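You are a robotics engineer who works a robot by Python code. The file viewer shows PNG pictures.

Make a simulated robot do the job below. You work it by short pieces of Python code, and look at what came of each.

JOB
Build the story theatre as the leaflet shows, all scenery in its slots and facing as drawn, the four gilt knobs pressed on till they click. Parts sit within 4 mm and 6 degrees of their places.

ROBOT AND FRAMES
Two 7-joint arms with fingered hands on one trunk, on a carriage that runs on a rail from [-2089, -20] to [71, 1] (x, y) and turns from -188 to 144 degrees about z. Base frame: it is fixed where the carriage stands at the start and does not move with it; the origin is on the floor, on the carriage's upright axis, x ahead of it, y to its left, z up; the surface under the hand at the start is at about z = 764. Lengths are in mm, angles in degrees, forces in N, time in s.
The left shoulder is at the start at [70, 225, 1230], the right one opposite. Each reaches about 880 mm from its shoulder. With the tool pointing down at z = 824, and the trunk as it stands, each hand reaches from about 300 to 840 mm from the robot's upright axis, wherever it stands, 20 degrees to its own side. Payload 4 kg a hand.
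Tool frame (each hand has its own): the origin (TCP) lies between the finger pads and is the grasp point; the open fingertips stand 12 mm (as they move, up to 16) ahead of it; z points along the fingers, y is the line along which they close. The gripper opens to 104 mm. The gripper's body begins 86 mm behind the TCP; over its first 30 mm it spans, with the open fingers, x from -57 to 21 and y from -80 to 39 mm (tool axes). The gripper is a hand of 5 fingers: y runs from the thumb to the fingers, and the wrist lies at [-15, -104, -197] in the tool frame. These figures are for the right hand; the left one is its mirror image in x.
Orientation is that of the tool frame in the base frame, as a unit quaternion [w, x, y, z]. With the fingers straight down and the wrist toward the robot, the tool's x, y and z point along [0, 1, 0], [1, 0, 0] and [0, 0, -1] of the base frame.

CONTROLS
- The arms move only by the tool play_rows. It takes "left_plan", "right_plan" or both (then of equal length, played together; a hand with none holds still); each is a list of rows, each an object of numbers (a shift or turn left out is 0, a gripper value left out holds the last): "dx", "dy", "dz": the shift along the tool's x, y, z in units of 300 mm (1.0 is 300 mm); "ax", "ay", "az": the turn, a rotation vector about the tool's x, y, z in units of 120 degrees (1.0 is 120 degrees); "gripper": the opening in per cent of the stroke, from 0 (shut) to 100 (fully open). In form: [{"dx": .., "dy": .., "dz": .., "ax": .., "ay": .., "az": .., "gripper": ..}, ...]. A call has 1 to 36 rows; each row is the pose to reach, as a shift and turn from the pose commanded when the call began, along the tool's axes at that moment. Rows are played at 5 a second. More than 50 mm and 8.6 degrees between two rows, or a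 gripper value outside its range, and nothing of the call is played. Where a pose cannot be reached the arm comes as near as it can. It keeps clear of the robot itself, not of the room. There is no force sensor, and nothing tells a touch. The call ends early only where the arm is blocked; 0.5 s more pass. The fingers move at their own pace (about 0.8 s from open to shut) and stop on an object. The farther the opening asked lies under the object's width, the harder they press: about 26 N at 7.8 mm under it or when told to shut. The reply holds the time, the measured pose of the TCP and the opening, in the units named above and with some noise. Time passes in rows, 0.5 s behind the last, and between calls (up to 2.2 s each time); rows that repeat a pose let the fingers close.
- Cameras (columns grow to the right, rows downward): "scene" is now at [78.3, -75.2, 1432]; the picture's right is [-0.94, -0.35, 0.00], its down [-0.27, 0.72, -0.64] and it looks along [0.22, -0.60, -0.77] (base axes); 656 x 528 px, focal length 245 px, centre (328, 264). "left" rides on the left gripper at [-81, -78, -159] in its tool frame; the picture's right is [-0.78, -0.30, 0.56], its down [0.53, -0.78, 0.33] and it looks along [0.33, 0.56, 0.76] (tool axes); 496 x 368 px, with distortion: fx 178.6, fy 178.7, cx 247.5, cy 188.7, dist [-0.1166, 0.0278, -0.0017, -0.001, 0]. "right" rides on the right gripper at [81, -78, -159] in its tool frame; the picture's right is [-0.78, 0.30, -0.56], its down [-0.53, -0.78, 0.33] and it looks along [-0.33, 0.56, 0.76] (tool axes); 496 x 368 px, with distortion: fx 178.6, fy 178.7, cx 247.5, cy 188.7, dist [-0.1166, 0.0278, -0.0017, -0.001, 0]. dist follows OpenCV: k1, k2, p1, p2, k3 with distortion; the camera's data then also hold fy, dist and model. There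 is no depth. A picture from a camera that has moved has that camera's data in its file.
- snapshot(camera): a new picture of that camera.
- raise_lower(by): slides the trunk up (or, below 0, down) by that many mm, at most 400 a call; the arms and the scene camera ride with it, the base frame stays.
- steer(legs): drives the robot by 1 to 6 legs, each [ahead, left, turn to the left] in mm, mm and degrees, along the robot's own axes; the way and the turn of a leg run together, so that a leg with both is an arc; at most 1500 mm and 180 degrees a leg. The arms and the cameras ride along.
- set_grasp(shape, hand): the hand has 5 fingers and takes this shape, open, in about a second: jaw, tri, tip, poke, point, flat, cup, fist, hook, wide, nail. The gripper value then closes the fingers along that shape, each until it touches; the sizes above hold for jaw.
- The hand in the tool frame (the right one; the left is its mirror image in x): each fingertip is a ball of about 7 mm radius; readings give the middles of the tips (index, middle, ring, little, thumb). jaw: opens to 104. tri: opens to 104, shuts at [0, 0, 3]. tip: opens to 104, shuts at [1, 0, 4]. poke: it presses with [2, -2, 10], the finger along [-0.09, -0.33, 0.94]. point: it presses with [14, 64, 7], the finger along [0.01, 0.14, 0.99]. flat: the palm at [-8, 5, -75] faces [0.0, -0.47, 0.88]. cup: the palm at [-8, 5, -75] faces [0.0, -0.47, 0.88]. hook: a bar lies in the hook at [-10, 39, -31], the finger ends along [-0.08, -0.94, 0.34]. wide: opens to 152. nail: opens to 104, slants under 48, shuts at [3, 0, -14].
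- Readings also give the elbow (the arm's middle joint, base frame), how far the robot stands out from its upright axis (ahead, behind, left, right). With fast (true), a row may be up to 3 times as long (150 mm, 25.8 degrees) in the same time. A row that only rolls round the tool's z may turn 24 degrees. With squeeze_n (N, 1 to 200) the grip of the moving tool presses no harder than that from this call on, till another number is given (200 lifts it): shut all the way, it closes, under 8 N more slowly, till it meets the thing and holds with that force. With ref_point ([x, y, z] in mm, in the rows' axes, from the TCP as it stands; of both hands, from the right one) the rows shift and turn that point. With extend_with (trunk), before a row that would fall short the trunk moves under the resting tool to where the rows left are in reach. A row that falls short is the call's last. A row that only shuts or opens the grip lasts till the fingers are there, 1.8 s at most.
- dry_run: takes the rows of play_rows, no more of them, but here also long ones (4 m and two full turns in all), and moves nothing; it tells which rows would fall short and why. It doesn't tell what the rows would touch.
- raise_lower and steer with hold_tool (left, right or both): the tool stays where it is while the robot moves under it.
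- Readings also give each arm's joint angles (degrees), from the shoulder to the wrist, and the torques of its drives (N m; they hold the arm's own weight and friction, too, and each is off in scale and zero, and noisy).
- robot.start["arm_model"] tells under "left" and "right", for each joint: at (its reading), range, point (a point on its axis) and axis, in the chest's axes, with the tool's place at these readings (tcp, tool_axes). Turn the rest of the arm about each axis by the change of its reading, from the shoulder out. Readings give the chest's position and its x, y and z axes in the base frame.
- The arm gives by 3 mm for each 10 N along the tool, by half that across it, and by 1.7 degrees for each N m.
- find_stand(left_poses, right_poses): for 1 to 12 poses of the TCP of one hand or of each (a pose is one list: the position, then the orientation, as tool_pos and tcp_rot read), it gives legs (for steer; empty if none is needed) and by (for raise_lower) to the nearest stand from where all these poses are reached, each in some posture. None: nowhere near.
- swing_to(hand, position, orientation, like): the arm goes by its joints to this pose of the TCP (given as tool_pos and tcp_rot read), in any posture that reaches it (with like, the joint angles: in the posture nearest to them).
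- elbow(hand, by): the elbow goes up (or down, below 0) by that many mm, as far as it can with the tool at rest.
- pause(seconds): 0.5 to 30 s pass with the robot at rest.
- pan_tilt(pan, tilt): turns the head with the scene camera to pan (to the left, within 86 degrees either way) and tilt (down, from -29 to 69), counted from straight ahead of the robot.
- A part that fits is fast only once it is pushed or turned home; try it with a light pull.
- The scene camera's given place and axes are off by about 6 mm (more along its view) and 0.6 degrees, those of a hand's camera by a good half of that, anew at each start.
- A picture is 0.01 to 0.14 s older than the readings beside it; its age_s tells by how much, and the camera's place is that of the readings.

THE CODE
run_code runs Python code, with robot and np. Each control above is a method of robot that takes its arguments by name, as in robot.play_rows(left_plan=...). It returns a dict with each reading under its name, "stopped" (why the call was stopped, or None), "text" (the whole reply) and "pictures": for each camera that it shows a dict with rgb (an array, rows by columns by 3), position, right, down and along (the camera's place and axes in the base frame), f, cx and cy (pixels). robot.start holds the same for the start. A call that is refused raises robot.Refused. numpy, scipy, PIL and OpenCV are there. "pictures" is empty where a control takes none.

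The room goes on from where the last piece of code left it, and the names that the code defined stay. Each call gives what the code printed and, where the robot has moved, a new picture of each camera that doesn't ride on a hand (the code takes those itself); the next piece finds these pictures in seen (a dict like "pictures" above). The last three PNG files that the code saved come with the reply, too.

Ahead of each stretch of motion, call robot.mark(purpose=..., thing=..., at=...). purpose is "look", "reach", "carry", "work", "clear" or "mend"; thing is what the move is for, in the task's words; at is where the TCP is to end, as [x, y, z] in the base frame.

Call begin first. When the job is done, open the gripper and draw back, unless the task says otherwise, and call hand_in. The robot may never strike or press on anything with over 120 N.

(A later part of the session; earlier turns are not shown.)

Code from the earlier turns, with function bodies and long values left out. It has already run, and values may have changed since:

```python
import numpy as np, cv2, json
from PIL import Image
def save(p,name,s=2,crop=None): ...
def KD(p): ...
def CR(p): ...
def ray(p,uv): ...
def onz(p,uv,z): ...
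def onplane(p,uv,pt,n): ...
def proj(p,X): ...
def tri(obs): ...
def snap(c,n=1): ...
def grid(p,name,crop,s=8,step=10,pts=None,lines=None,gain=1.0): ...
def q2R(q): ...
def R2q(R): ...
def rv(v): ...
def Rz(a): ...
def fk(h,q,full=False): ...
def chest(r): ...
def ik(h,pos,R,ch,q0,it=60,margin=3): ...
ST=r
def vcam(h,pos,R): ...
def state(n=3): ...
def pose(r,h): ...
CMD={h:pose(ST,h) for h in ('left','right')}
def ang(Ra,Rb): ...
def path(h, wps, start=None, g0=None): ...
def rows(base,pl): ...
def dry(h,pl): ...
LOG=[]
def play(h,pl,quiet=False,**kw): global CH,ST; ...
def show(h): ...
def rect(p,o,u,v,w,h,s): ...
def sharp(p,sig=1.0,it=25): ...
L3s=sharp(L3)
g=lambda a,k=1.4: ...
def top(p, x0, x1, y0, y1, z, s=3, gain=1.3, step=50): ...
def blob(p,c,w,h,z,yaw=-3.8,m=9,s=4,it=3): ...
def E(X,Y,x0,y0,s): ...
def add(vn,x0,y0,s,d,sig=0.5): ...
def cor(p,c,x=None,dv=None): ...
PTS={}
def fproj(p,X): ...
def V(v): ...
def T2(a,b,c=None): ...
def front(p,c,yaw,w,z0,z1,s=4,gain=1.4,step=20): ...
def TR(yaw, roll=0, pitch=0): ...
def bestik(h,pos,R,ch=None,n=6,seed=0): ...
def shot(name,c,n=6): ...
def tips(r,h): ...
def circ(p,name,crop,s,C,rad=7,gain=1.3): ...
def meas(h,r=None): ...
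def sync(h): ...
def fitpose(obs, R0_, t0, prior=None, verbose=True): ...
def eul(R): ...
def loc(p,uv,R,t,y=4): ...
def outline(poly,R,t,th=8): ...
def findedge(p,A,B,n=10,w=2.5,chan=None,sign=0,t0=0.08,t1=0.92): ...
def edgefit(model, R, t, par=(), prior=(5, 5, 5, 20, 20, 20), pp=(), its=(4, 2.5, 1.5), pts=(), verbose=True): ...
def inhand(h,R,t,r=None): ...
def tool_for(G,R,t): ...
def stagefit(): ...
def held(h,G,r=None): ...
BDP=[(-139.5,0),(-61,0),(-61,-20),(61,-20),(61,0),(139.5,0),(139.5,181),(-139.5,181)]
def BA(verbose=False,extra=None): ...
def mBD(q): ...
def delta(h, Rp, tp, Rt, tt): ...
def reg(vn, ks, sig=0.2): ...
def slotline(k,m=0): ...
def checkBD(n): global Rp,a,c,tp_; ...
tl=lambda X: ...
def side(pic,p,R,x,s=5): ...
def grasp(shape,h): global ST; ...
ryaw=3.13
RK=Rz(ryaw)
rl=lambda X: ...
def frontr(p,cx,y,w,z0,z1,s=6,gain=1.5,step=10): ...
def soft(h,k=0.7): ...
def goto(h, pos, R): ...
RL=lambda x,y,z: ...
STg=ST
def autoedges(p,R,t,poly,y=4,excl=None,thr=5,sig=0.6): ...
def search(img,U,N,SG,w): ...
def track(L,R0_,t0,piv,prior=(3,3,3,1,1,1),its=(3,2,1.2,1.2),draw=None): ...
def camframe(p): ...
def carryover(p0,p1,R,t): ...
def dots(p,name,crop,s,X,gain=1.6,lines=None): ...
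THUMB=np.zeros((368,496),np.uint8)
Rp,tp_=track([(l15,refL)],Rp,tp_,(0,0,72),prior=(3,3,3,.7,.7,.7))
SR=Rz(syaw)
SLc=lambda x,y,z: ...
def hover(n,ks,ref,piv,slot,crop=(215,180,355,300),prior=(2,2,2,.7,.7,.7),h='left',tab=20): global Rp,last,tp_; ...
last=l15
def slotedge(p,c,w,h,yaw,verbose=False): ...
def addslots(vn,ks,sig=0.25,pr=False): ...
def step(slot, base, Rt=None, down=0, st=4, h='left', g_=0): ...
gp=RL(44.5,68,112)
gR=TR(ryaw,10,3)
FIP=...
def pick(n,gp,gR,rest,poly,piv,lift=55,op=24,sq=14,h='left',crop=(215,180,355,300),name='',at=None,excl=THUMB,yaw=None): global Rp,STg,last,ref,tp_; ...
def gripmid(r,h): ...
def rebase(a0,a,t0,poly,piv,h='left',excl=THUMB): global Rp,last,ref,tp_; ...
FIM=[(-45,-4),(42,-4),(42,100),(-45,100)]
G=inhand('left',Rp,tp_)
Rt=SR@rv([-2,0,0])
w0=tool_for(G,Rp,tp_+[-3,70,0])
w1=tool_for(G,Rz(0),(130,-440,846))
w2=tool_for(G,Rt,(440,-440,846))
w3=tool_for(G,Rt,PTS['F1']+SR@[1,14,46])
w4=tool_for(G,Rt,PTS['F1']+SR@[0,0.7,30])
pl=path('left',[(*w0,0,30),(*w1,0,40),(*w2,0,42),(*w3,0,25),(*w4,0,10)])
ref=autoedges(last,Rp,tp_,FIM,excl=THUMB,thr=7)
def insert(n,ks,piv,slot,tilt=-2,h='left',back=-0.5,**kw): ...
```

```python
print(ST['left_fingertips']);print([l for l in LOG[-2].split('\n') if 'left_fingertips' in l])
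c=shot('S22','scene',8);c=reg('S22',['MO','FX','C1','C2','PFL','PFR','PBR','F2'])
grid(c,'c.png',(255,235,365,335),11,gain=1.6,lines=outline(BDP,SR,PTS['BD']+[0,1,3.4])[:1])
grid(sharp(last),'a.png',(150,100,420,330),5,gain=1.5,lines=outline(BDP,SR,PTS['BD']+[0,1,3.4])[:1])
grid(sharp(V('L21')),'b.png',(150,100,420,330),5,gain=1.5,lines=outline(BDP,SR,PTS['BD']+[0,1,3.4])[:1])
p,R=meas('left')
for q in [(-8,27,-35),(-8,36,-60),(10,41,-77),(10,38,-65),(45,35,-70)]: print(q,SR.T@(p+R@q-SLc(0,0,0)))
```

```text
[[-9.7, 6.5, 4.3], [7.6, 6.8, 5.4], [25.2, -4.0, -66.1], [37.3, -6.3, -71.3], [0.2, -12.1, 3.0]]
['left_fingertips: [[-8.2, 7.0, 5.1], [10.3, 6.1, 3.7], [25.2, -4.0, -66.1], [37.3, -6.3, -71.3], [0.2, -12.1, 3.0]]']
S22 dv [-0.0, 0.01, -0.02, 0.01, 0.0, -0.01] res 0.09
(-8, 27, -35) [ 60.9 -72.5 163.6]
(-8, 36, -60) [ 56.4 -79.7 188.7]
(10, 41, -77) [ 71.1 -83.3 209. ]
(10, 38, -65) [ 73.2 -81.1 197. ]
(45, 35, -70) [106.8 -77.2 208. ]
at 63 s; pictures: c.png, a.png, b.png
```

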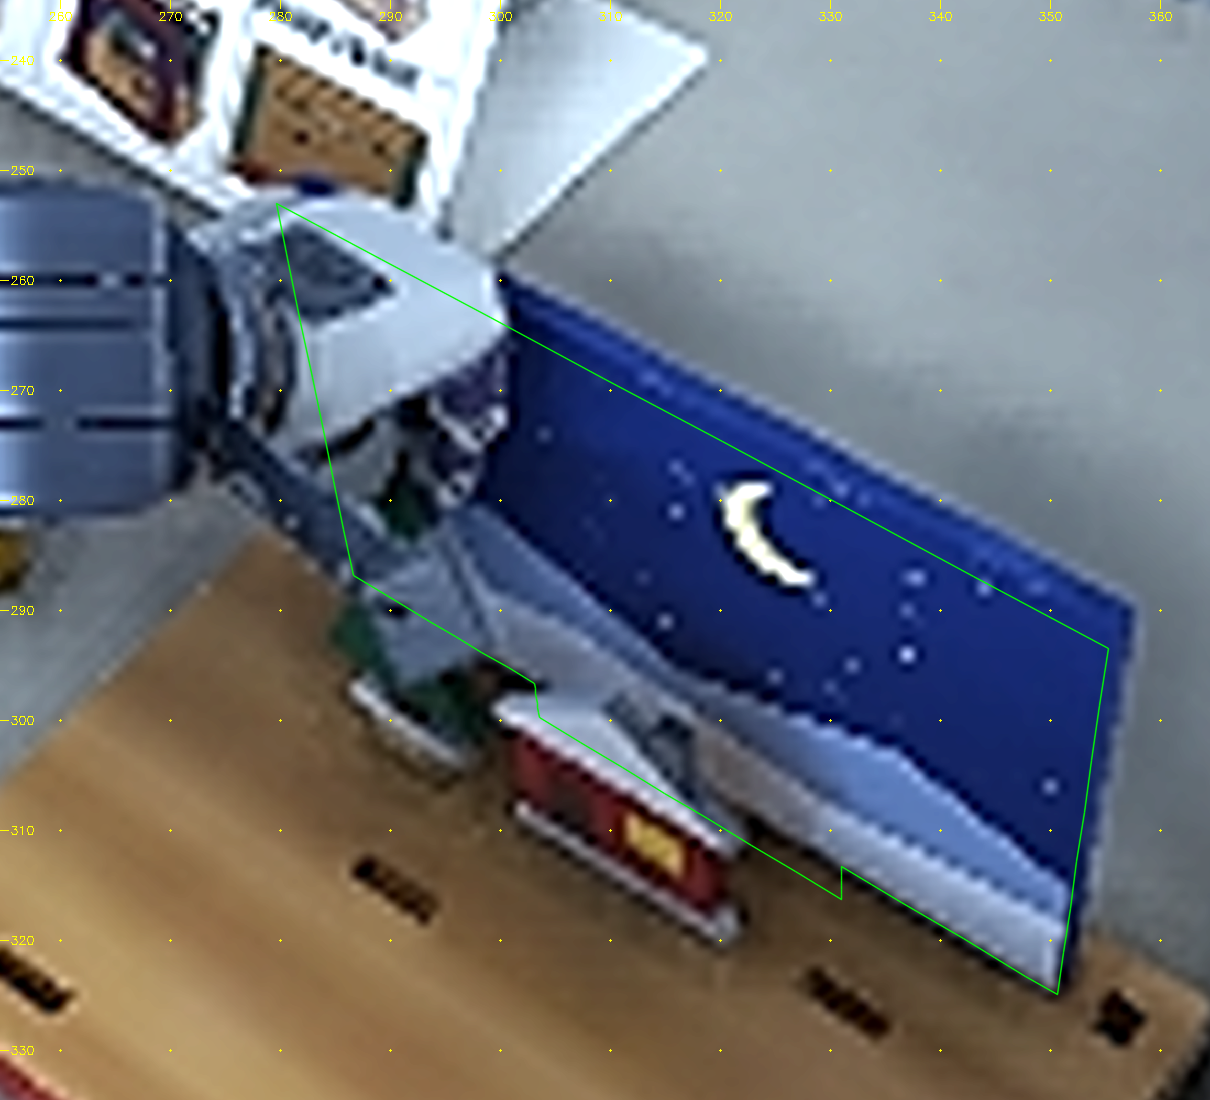

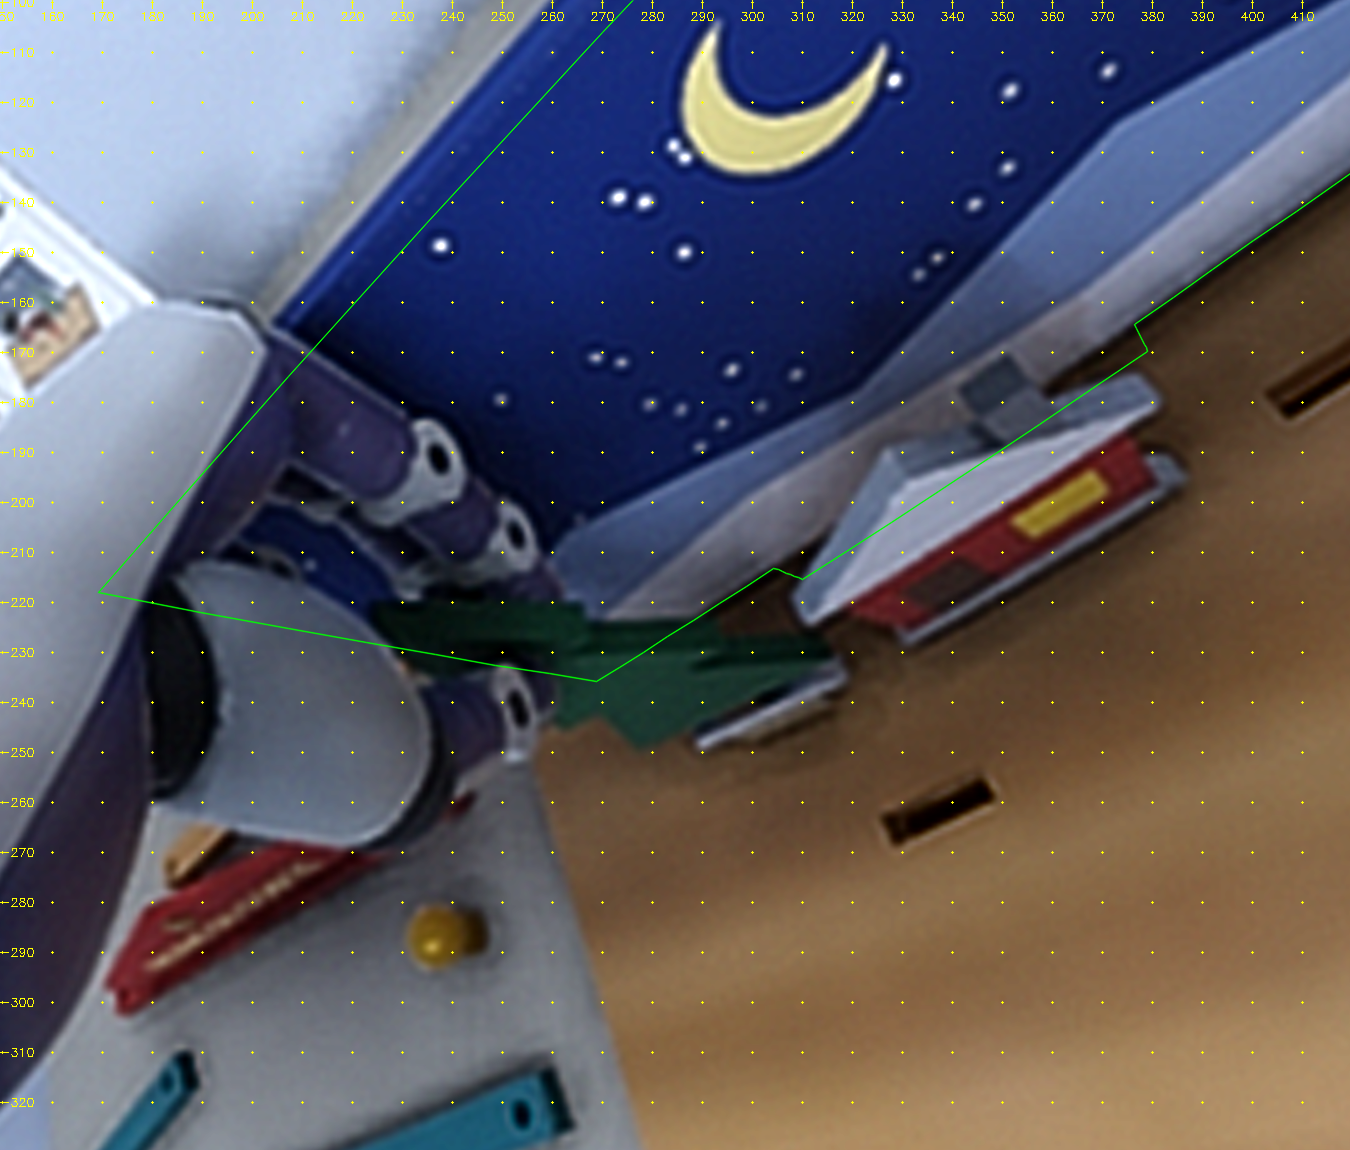

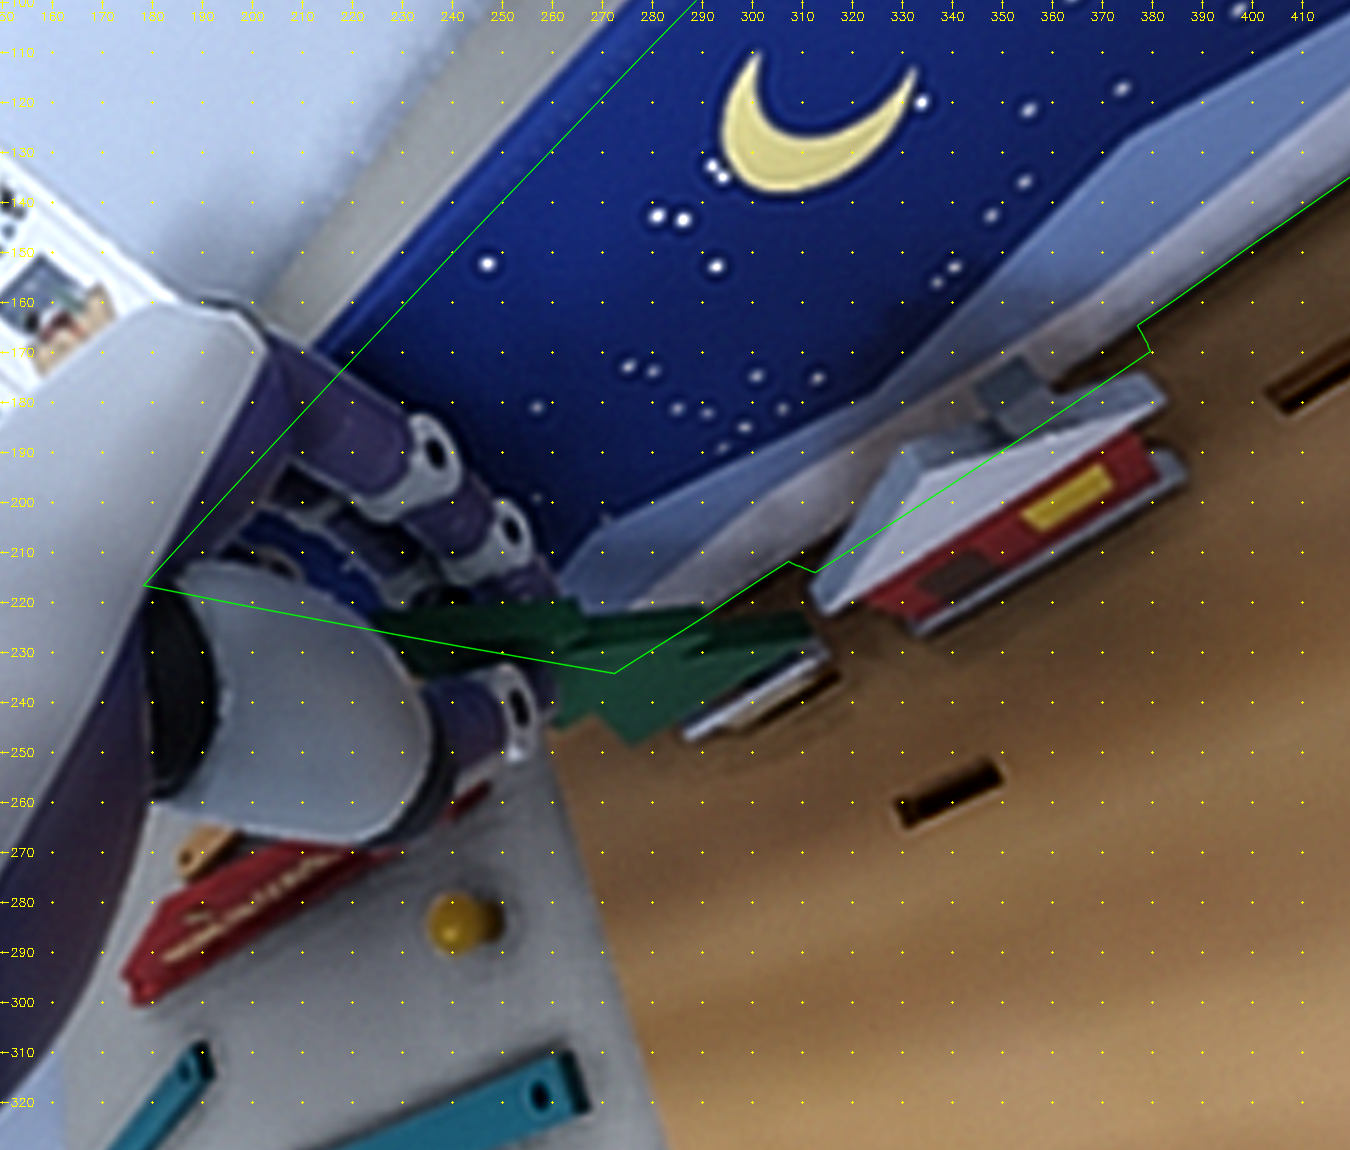

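```python
robot.mark(purpose="mend",thing="left fir",at=(PTS['F1']+[0,3,135]).tolist())
p,R=CMD['left']
w=delta('left',Rp,tp_,SR@rv([-2,0,0]),PTS['F1']+SR@[0,0.7,25])
play('left',path('left',[(p+[0,0,6],R,0,6),(*w,0,5)]));print(ST['left_fingertips'])
hover('23',['F2','MO','FX','PBR'],ref,(0,0,108),'F1',prior=(3,3,3,.7,.7,.7))
```

```text
left t 64.3 pos [ 464.6 -477.4  925.7] err [ 0.2  2.5 -0.9] rot err [-0.28, 0.1, 0.11] open 2.0 q [42.3, 69.3, -75.4, 112.2, 12.9, -49.9, 65.5] tq [8.19, 5.08, 4.8, 3.37, -0.99, 0.06, 0.07] elb [614.2, -114.0, 1230.6] chestz 1331.3
[[-9.7, 6.5, 4.3], [8.8, 7.1, 5.7], [25.2, -4.0, -66.1], [37.3, -6.3, -71.3], [0.2, -12.1, 3.0]]
L23 dv [0.21, 0.64, -0.18, 0.06, -0.02, 0.01] res 0.04
track [(172, 172, 0.25)] x [-0.17, -0.65, 1.11, -0.81, 0.24, -0.71]
piece eul [ 1.3 -2.3 -0.5] base offset [ 0.8  1.  22.1] tab end offset [1.  0.1 2.1]
at 64 s; pictures: scene, a.png
```

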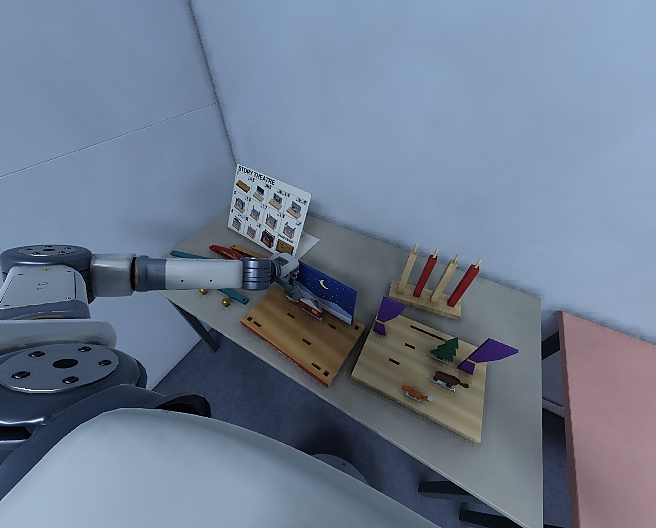

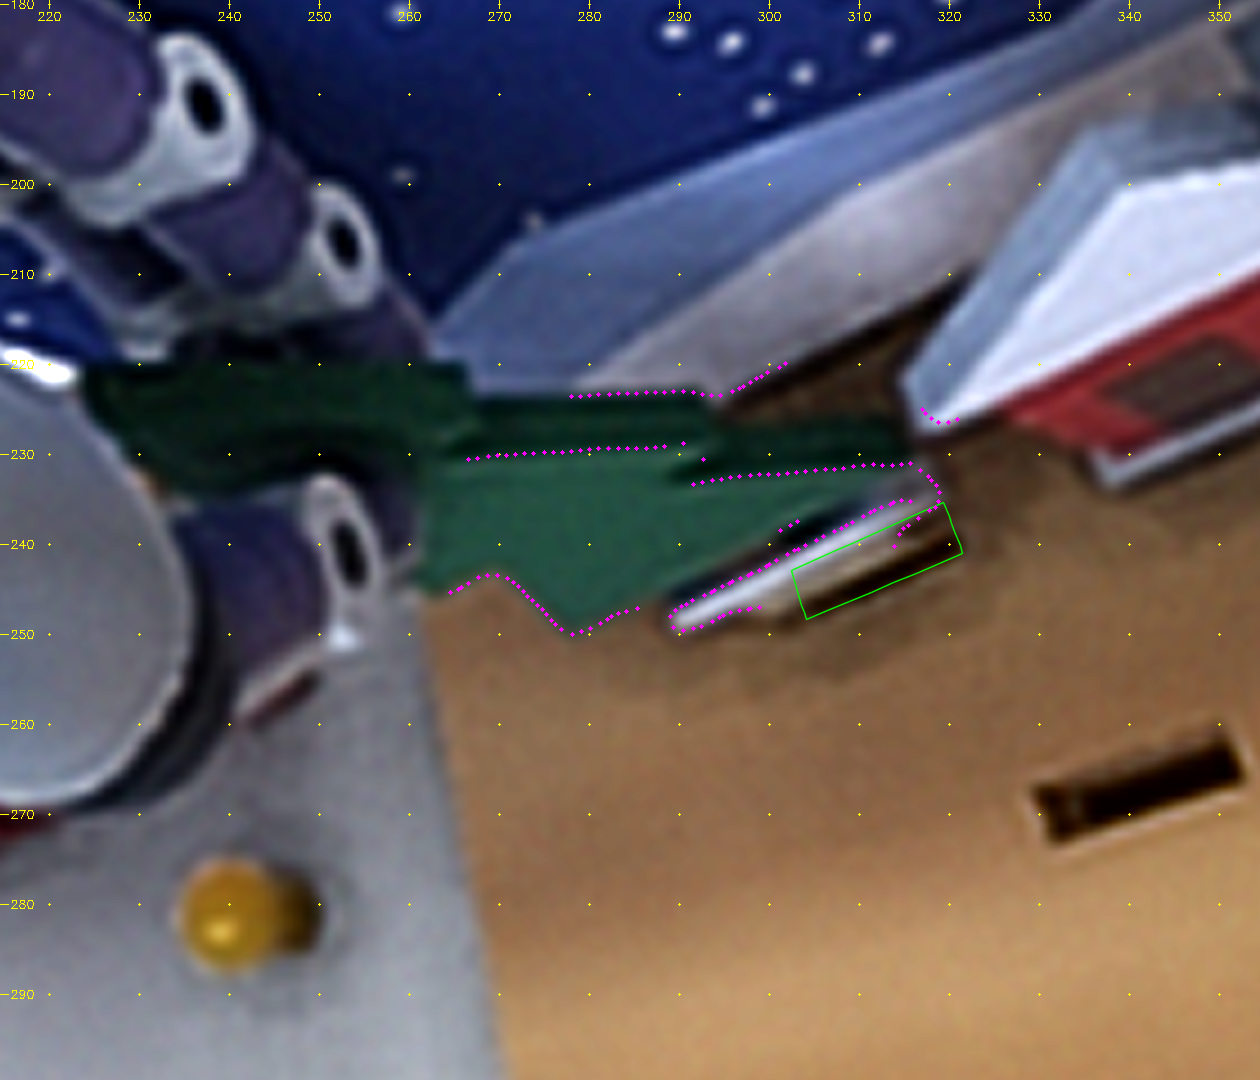

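```python
robot.mark(purpose="carry",thing="left fir",at=(PTS['F1']+[0,3,112]).tolist())
step('F1',(0.4,1.0,17.5),SR@rv([-2.2,0,-0.0])@Rz(0.4))
hover('24',['F2','MO','FX','PBR'],ref,(0,0,108),'F1')
```

```text
left t 64.9 pos [ 466.  -478.4  922.1] err [1.  1.7 0.1] rot err [0.11, -0.24, 0.15] open 2.0 q [42.4, 69.3, -75.6, 111.4, 13.7, -48.3, 64.3] tq [8.03, 5.53, 4.56, 2.91, -1.0, 0.2, 0.08] elb [614.2, -114.0, 1230.6] chestz 1331.3
L24 dv [-0.07, 1.02, 0.01, 0.07, 0.0, -0.01] res 0.07
track [(172, 172, 0.28)] x [0.35, 1.27, 0.13, 1.24, -0.26, 0.72]
piece eul [ 0.4 -1.6  1. ] base offset [-0.1  1.6 18.4] tab end offset [-0.5  1.  -1.5]
at 65 s; pictures: scene, a.png
```

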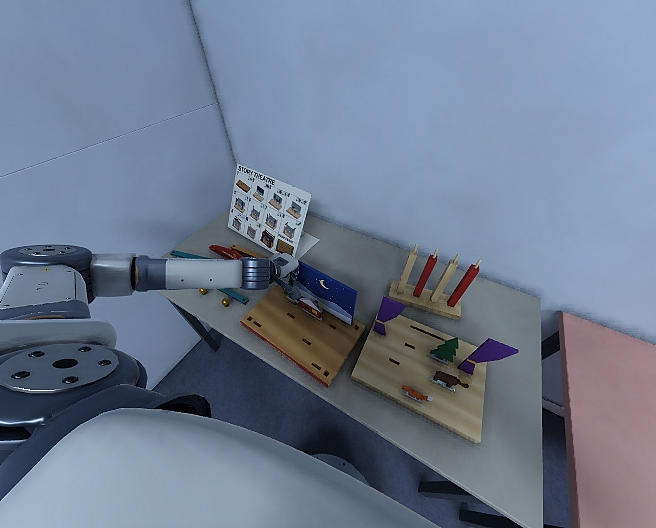

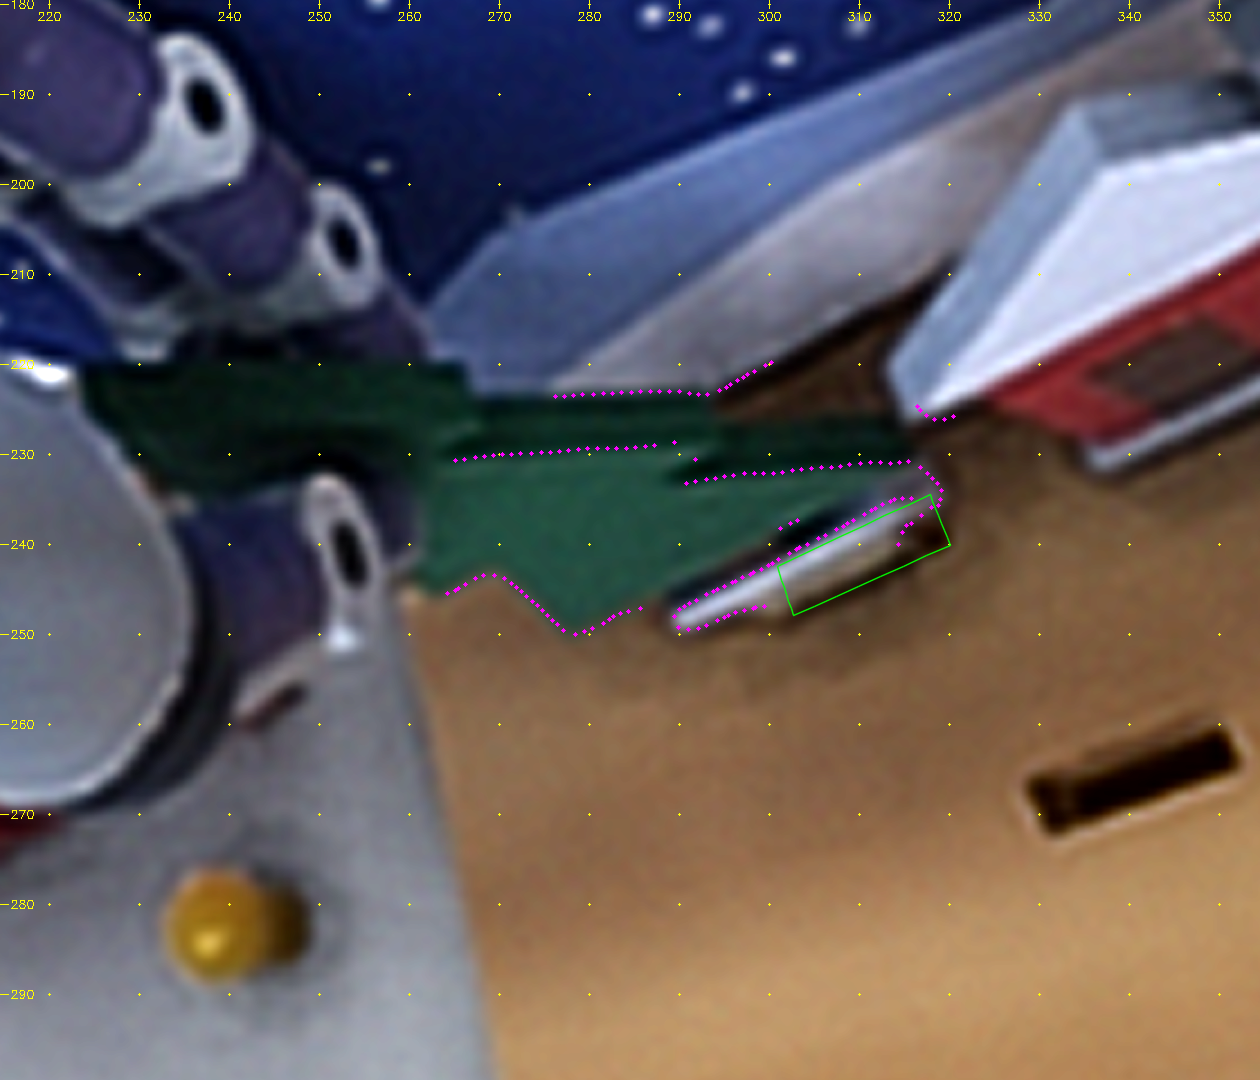

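```python
def faceview(p,R,t,x0,x1,z0,z1,s=10,gain=2.0,y=4):
    im=np.ascontiguousarray(g(rect(p,t+R@[x1,y,z0],-R[:,0],R[:,2],x1-x0,z1-z0,s),gain))
    for x in range(-(-x0//5)*5,x1,5):
        if x%10==0: cv2.putText(im,str(x),(int((x1-x)*s)-8,10),0,0.35,(0,255,255),1)
        for z in range(-(-z0//5)*5,z1,5): cv2.circle(im,(int((x1-x)*s),int((z1-z)*s)),1,(0,255,255),-1)
    for z in range(-(-z0//10)*10,z1,10): cv2.putText(im,str(z),(0,int((z1-z)*s)+4),0,0.35,(0,255,255),1)
    return im
ims=[]
for vn in ('L23','L24'):
    R,t=carryover(last,V(vn),Rp,tp_);ims.append(faceview(sharp(V(vn)),R,t,-38,38,-35,45,9))
Image.fromarray(np.hstack(ims)).save('b.png')
grid(sharp(last),'a.png',(280,220,335,260),22,gain=2.2,lines=[slotline('F1')])
c=shot('S24','scene',10);c=reg('S24',['MO','FX','C1','C2','PFL','PFR','PBR','F2'])
grid(c,'c.png',(275,285,315,320),25,gain=2,lines=outline(FIP,Rp,tp_)[:1]+[slotline('F1')])
```

```text
S24 dv [0.06, -0.0, -0.05, 0.01, -0.01, 0.02] res 0.11
at 65 s; pictures: b.png, a.png, c.png
```

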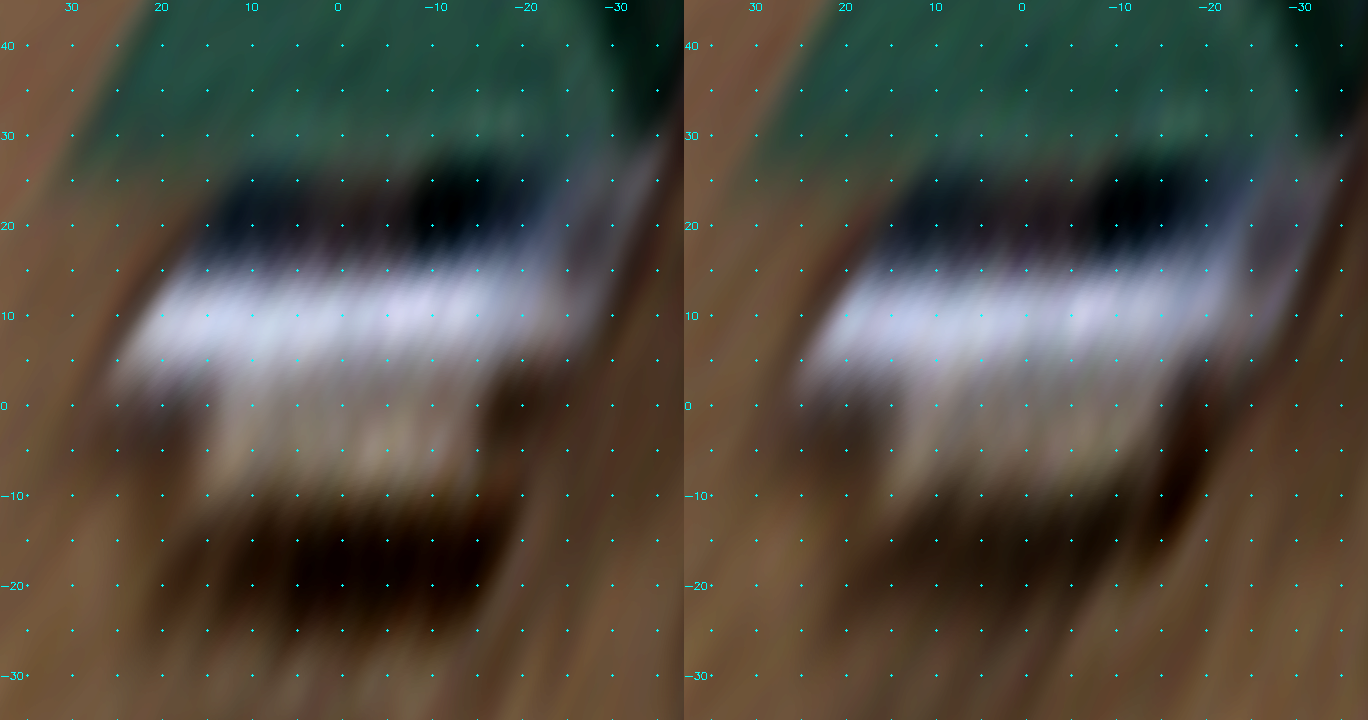

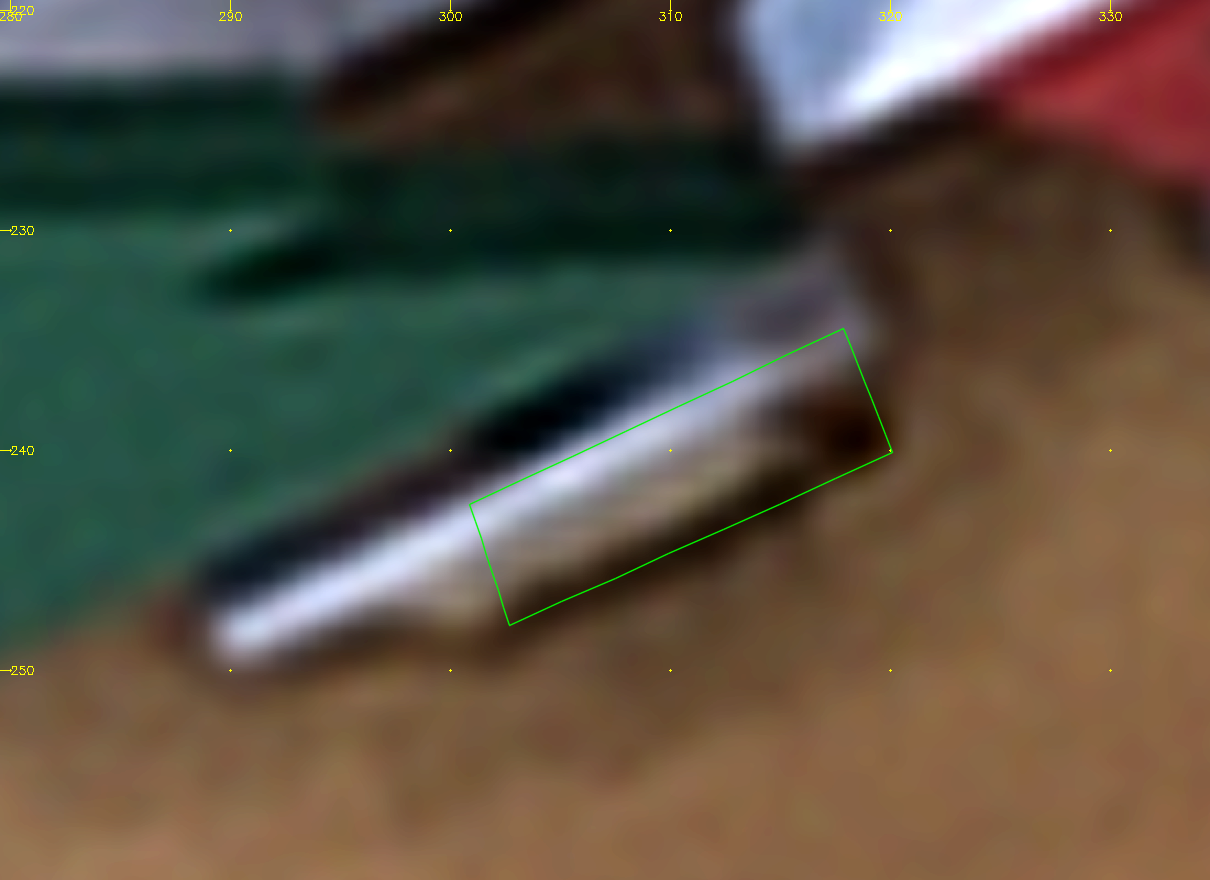

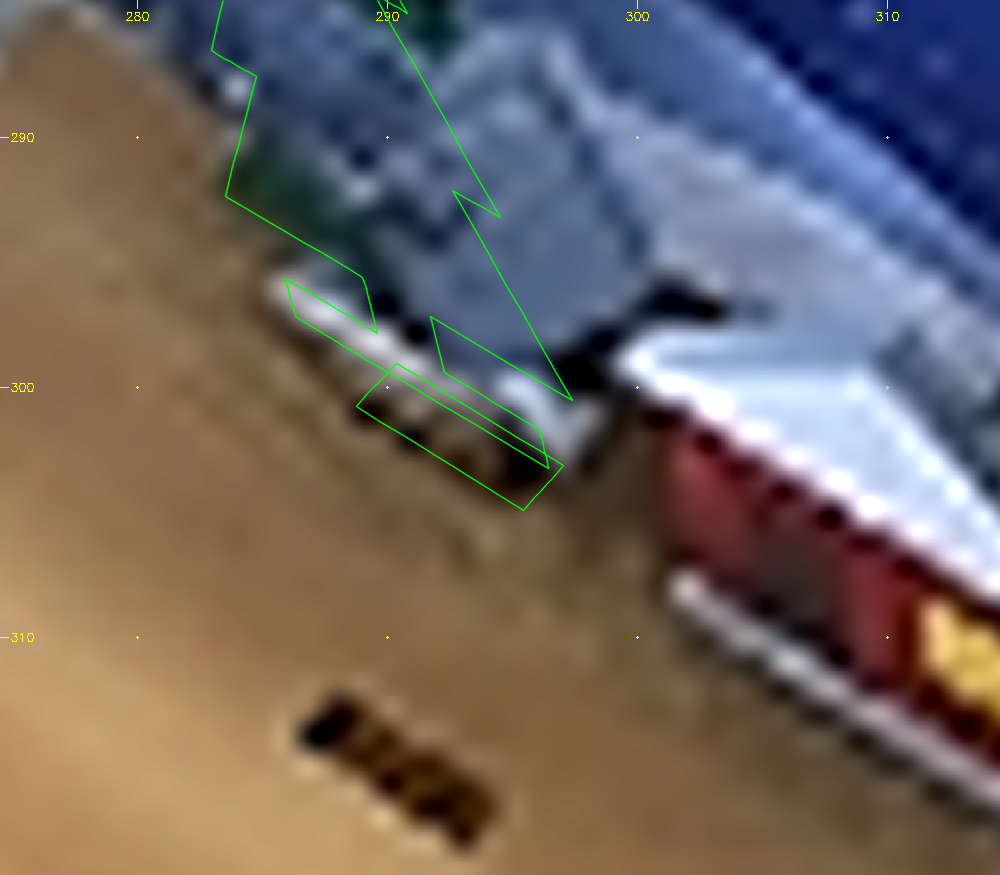

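```python
def trim(ref,f): 
    k=np.array([f(x) for x in ref[0]]);return [r[k] for r in ref]
ref=trim(autoedges(last,Rp,tp_,[(-31,-2),(36,-2),(36,70),(-27,70),(-31,25)],excl=THUMB,thr=6),lambda x:True)
p,R=CMD['left']
play('left',path('left',[(p+SR@[-0.5,-0.3,-7],R,0,3.5)]))
hover('25',['F2','MO','FX','PBR'],ref,(0,0,108),'F1',prior=(2,1,2,.3,.3,.3))
```

```text
left t 66.0 pos [ 463.6 -479.1  921.1] err [-0.9  1.3  6.1] rot err [-0.34, -0.26, -0.01] open 1.2 q [43.7, 69.0, -77.6, 110.5, 12.9, -47.5, 65.6] tq [5.9, 4.79, 2.22, 1.44, 0.1, -0.11, -0.05] elb [613.4, -117.6, 1233.9] chestz 1331.7
L25 dv [0.56, 0.22, 0.0, 0.02, -0.06, 0.0] res 0.07
track [(140, 140, 0.19)] x [0.29, -0.73, 1.11, -0.04, -0.02, 0.0]
piece eul [ 1.5 -1.6  0.3] base offset [ 0.5  0.8 16.9] tab end offset [ 0.4  0.2 -3.1]
at 66 s; pictures: scene, a.png
```

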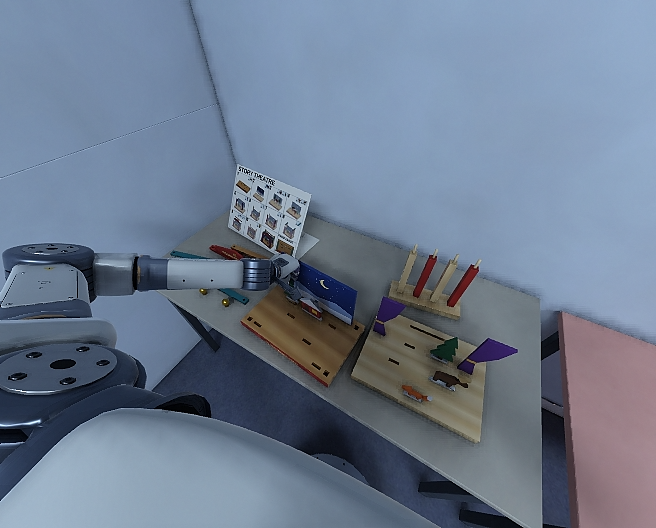

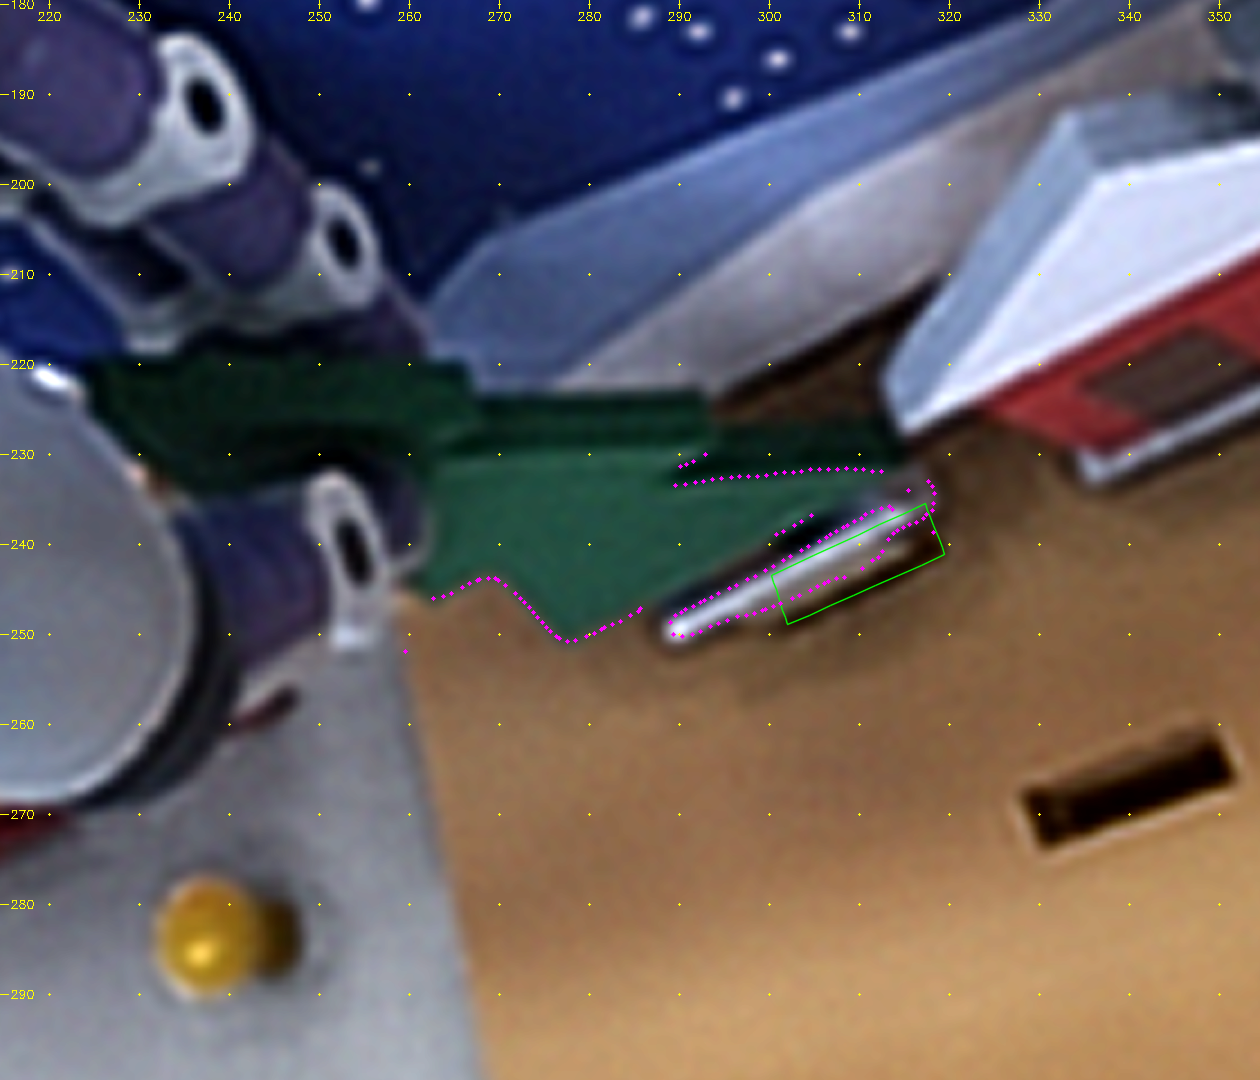

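```python
def stretch(im,lo=2,hi=98):
    im=im.astype(float);a,b=np.percentile(im,lo,axis=(0,1)),np.percentile(im,hi,axis=(0,1));return np.clip((im-a)/(b-a)*255,0,255).astype(np.uint8)
def cropz(p,c,s,ref=None,k=6):
    im=p['rgb'][c[1]:c[3],c[0]:c[2]].astype(np.float32)
    if ref is not None: im=128+k*(im/np.median(im,axis=(0,1))-1)*128
    return np.clip(cv2.resize(im,None,fx=s,fy=s,interpolation=cv2.INTER_CUBIC),0,255).astype(np.uint8)
Image.fromarray(np.hstack([cropz(V('R15'),(28,108,68,140),18,1,4),cropz(V('L15'),(265,225,305,257),18,1,4)])).save('a.png')
Image.fromarray(cropz(L3s,(335,0,385,25),24)).save('b.png')
Image.fromarray(np.hstack([cropz(V('R7'),(88,95,120,120),22,1,3),cropz(V('L20l'),(285,230,317,255),22,1,4)])).save('c.png')
```

```text
at 66 s; pictures: a.png, b.png, c.png
```

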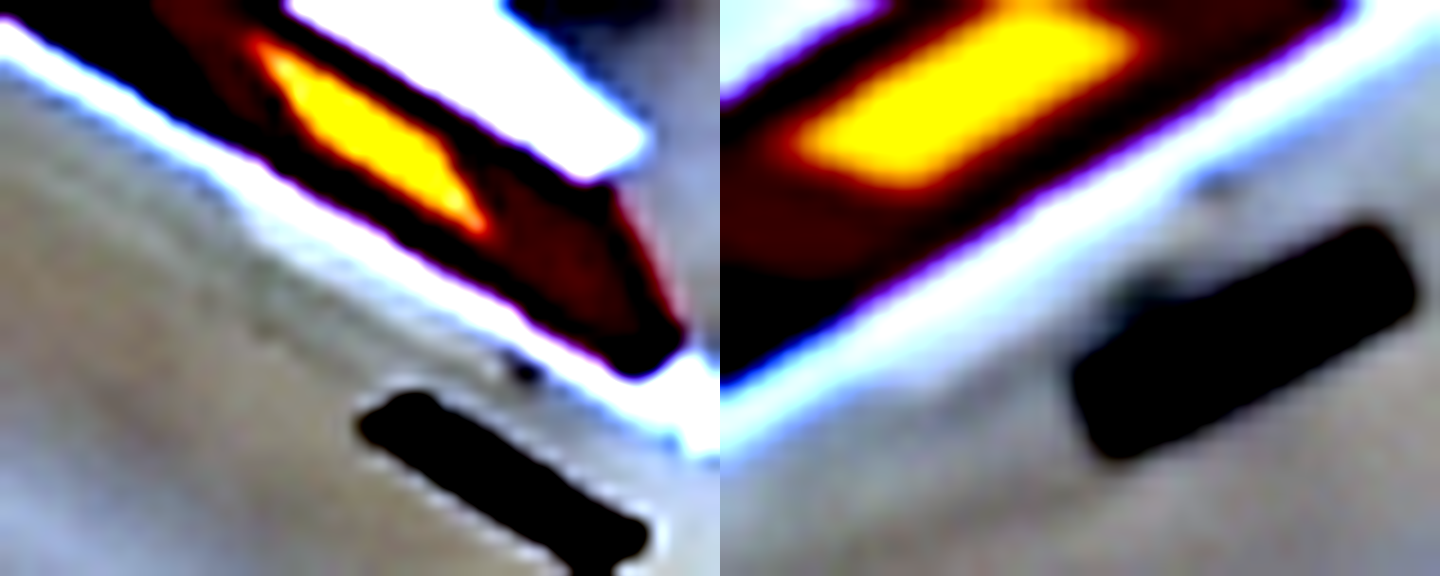

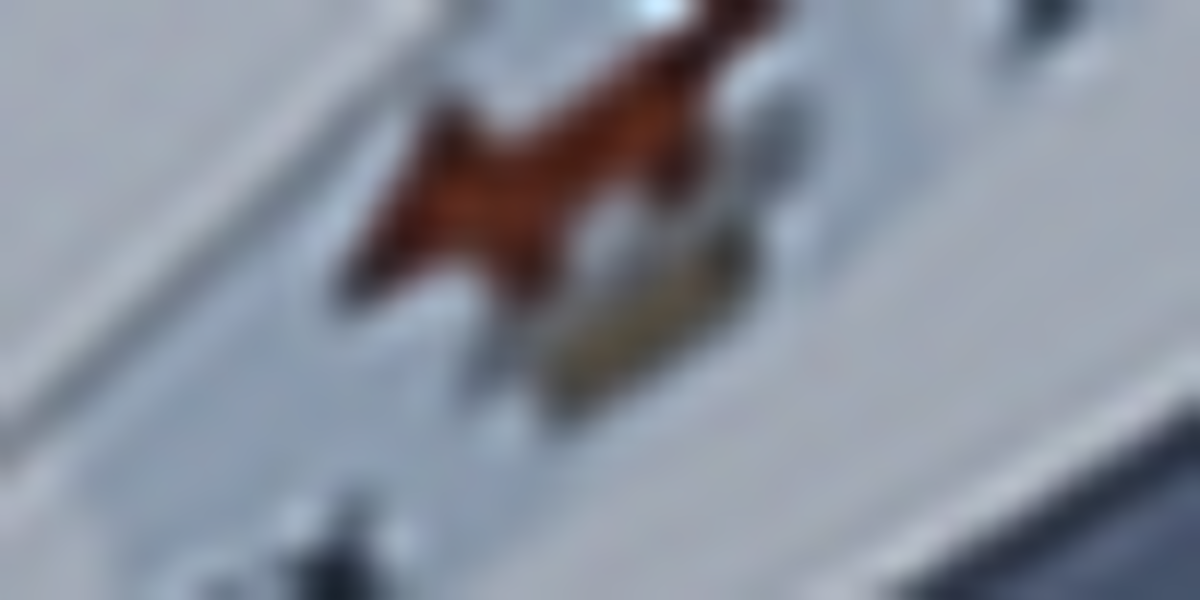

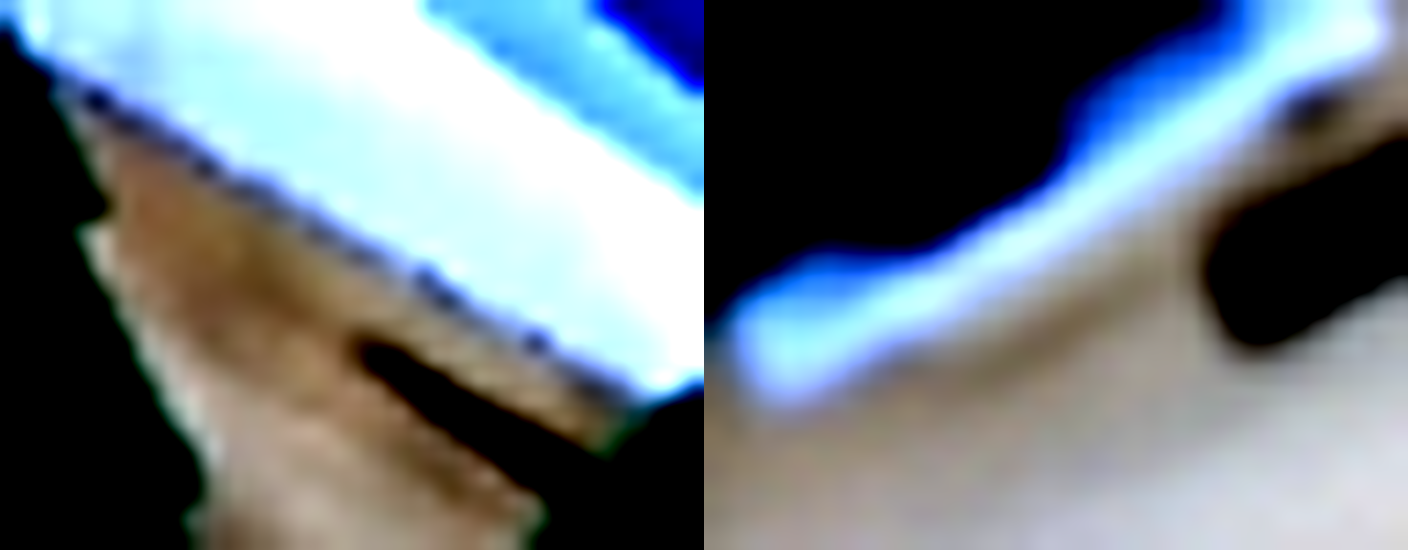

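```python
def plan(p,c,z,w=56,h=30,s=12,gain=2.2,yaw=None,rectw=(30.8,8.8)):
    R=SR if yaw is None else Rz(yaw);c=np.array([c[0],c[1],z])
    im=np.ascontiguousarray(g(rect(p,c+R@[w/2,h/2,0],-R[:,0],-R[:,1],w,h,s),gain))
    f=lambda x,y:(int((w/2-x)*s),int((h/2+y)*s))
    for sx in(-1,1):
        for sy in(-1,1): cv2.drawMarker(im,f(sx*rectw[0]/2,sy*rectw[1]/2),(0,255,0),cv2.MARKER_CROSS,11,1)
    for x in range(-int(w/10)*5,int(w/2),5):
        for y in range(-int(h/10)*5,int(h/2),5): cv2.circle(im,f(x,y),1,(0,255,255),-1)
    return im
z0=PTS['F1'][2]
A=[plan(sharp(V('L25'),1.0,15),PTS['F1'],z0),plan(sharp(V('L24'),1.0,15),PTS['F1'],z0+1.5),plan(sharp(V('L23'),1.0,15),PTS['F1'],z0+5)]
B=[plan(sharp(V('L17'),1.0,15),PTS['CO'],z0+1),plan(sharp(V('L16'),1.0,15),PTS['CO'],z0+10),plan(sharp(V('L25'),1.0,15),PTS['MO'],z0)]
Image.fromarray(np.hstack([np.vstack(A),np.vstack(B)])).save('a.png')
```

```text
at 66 s; pictures: a.png
```

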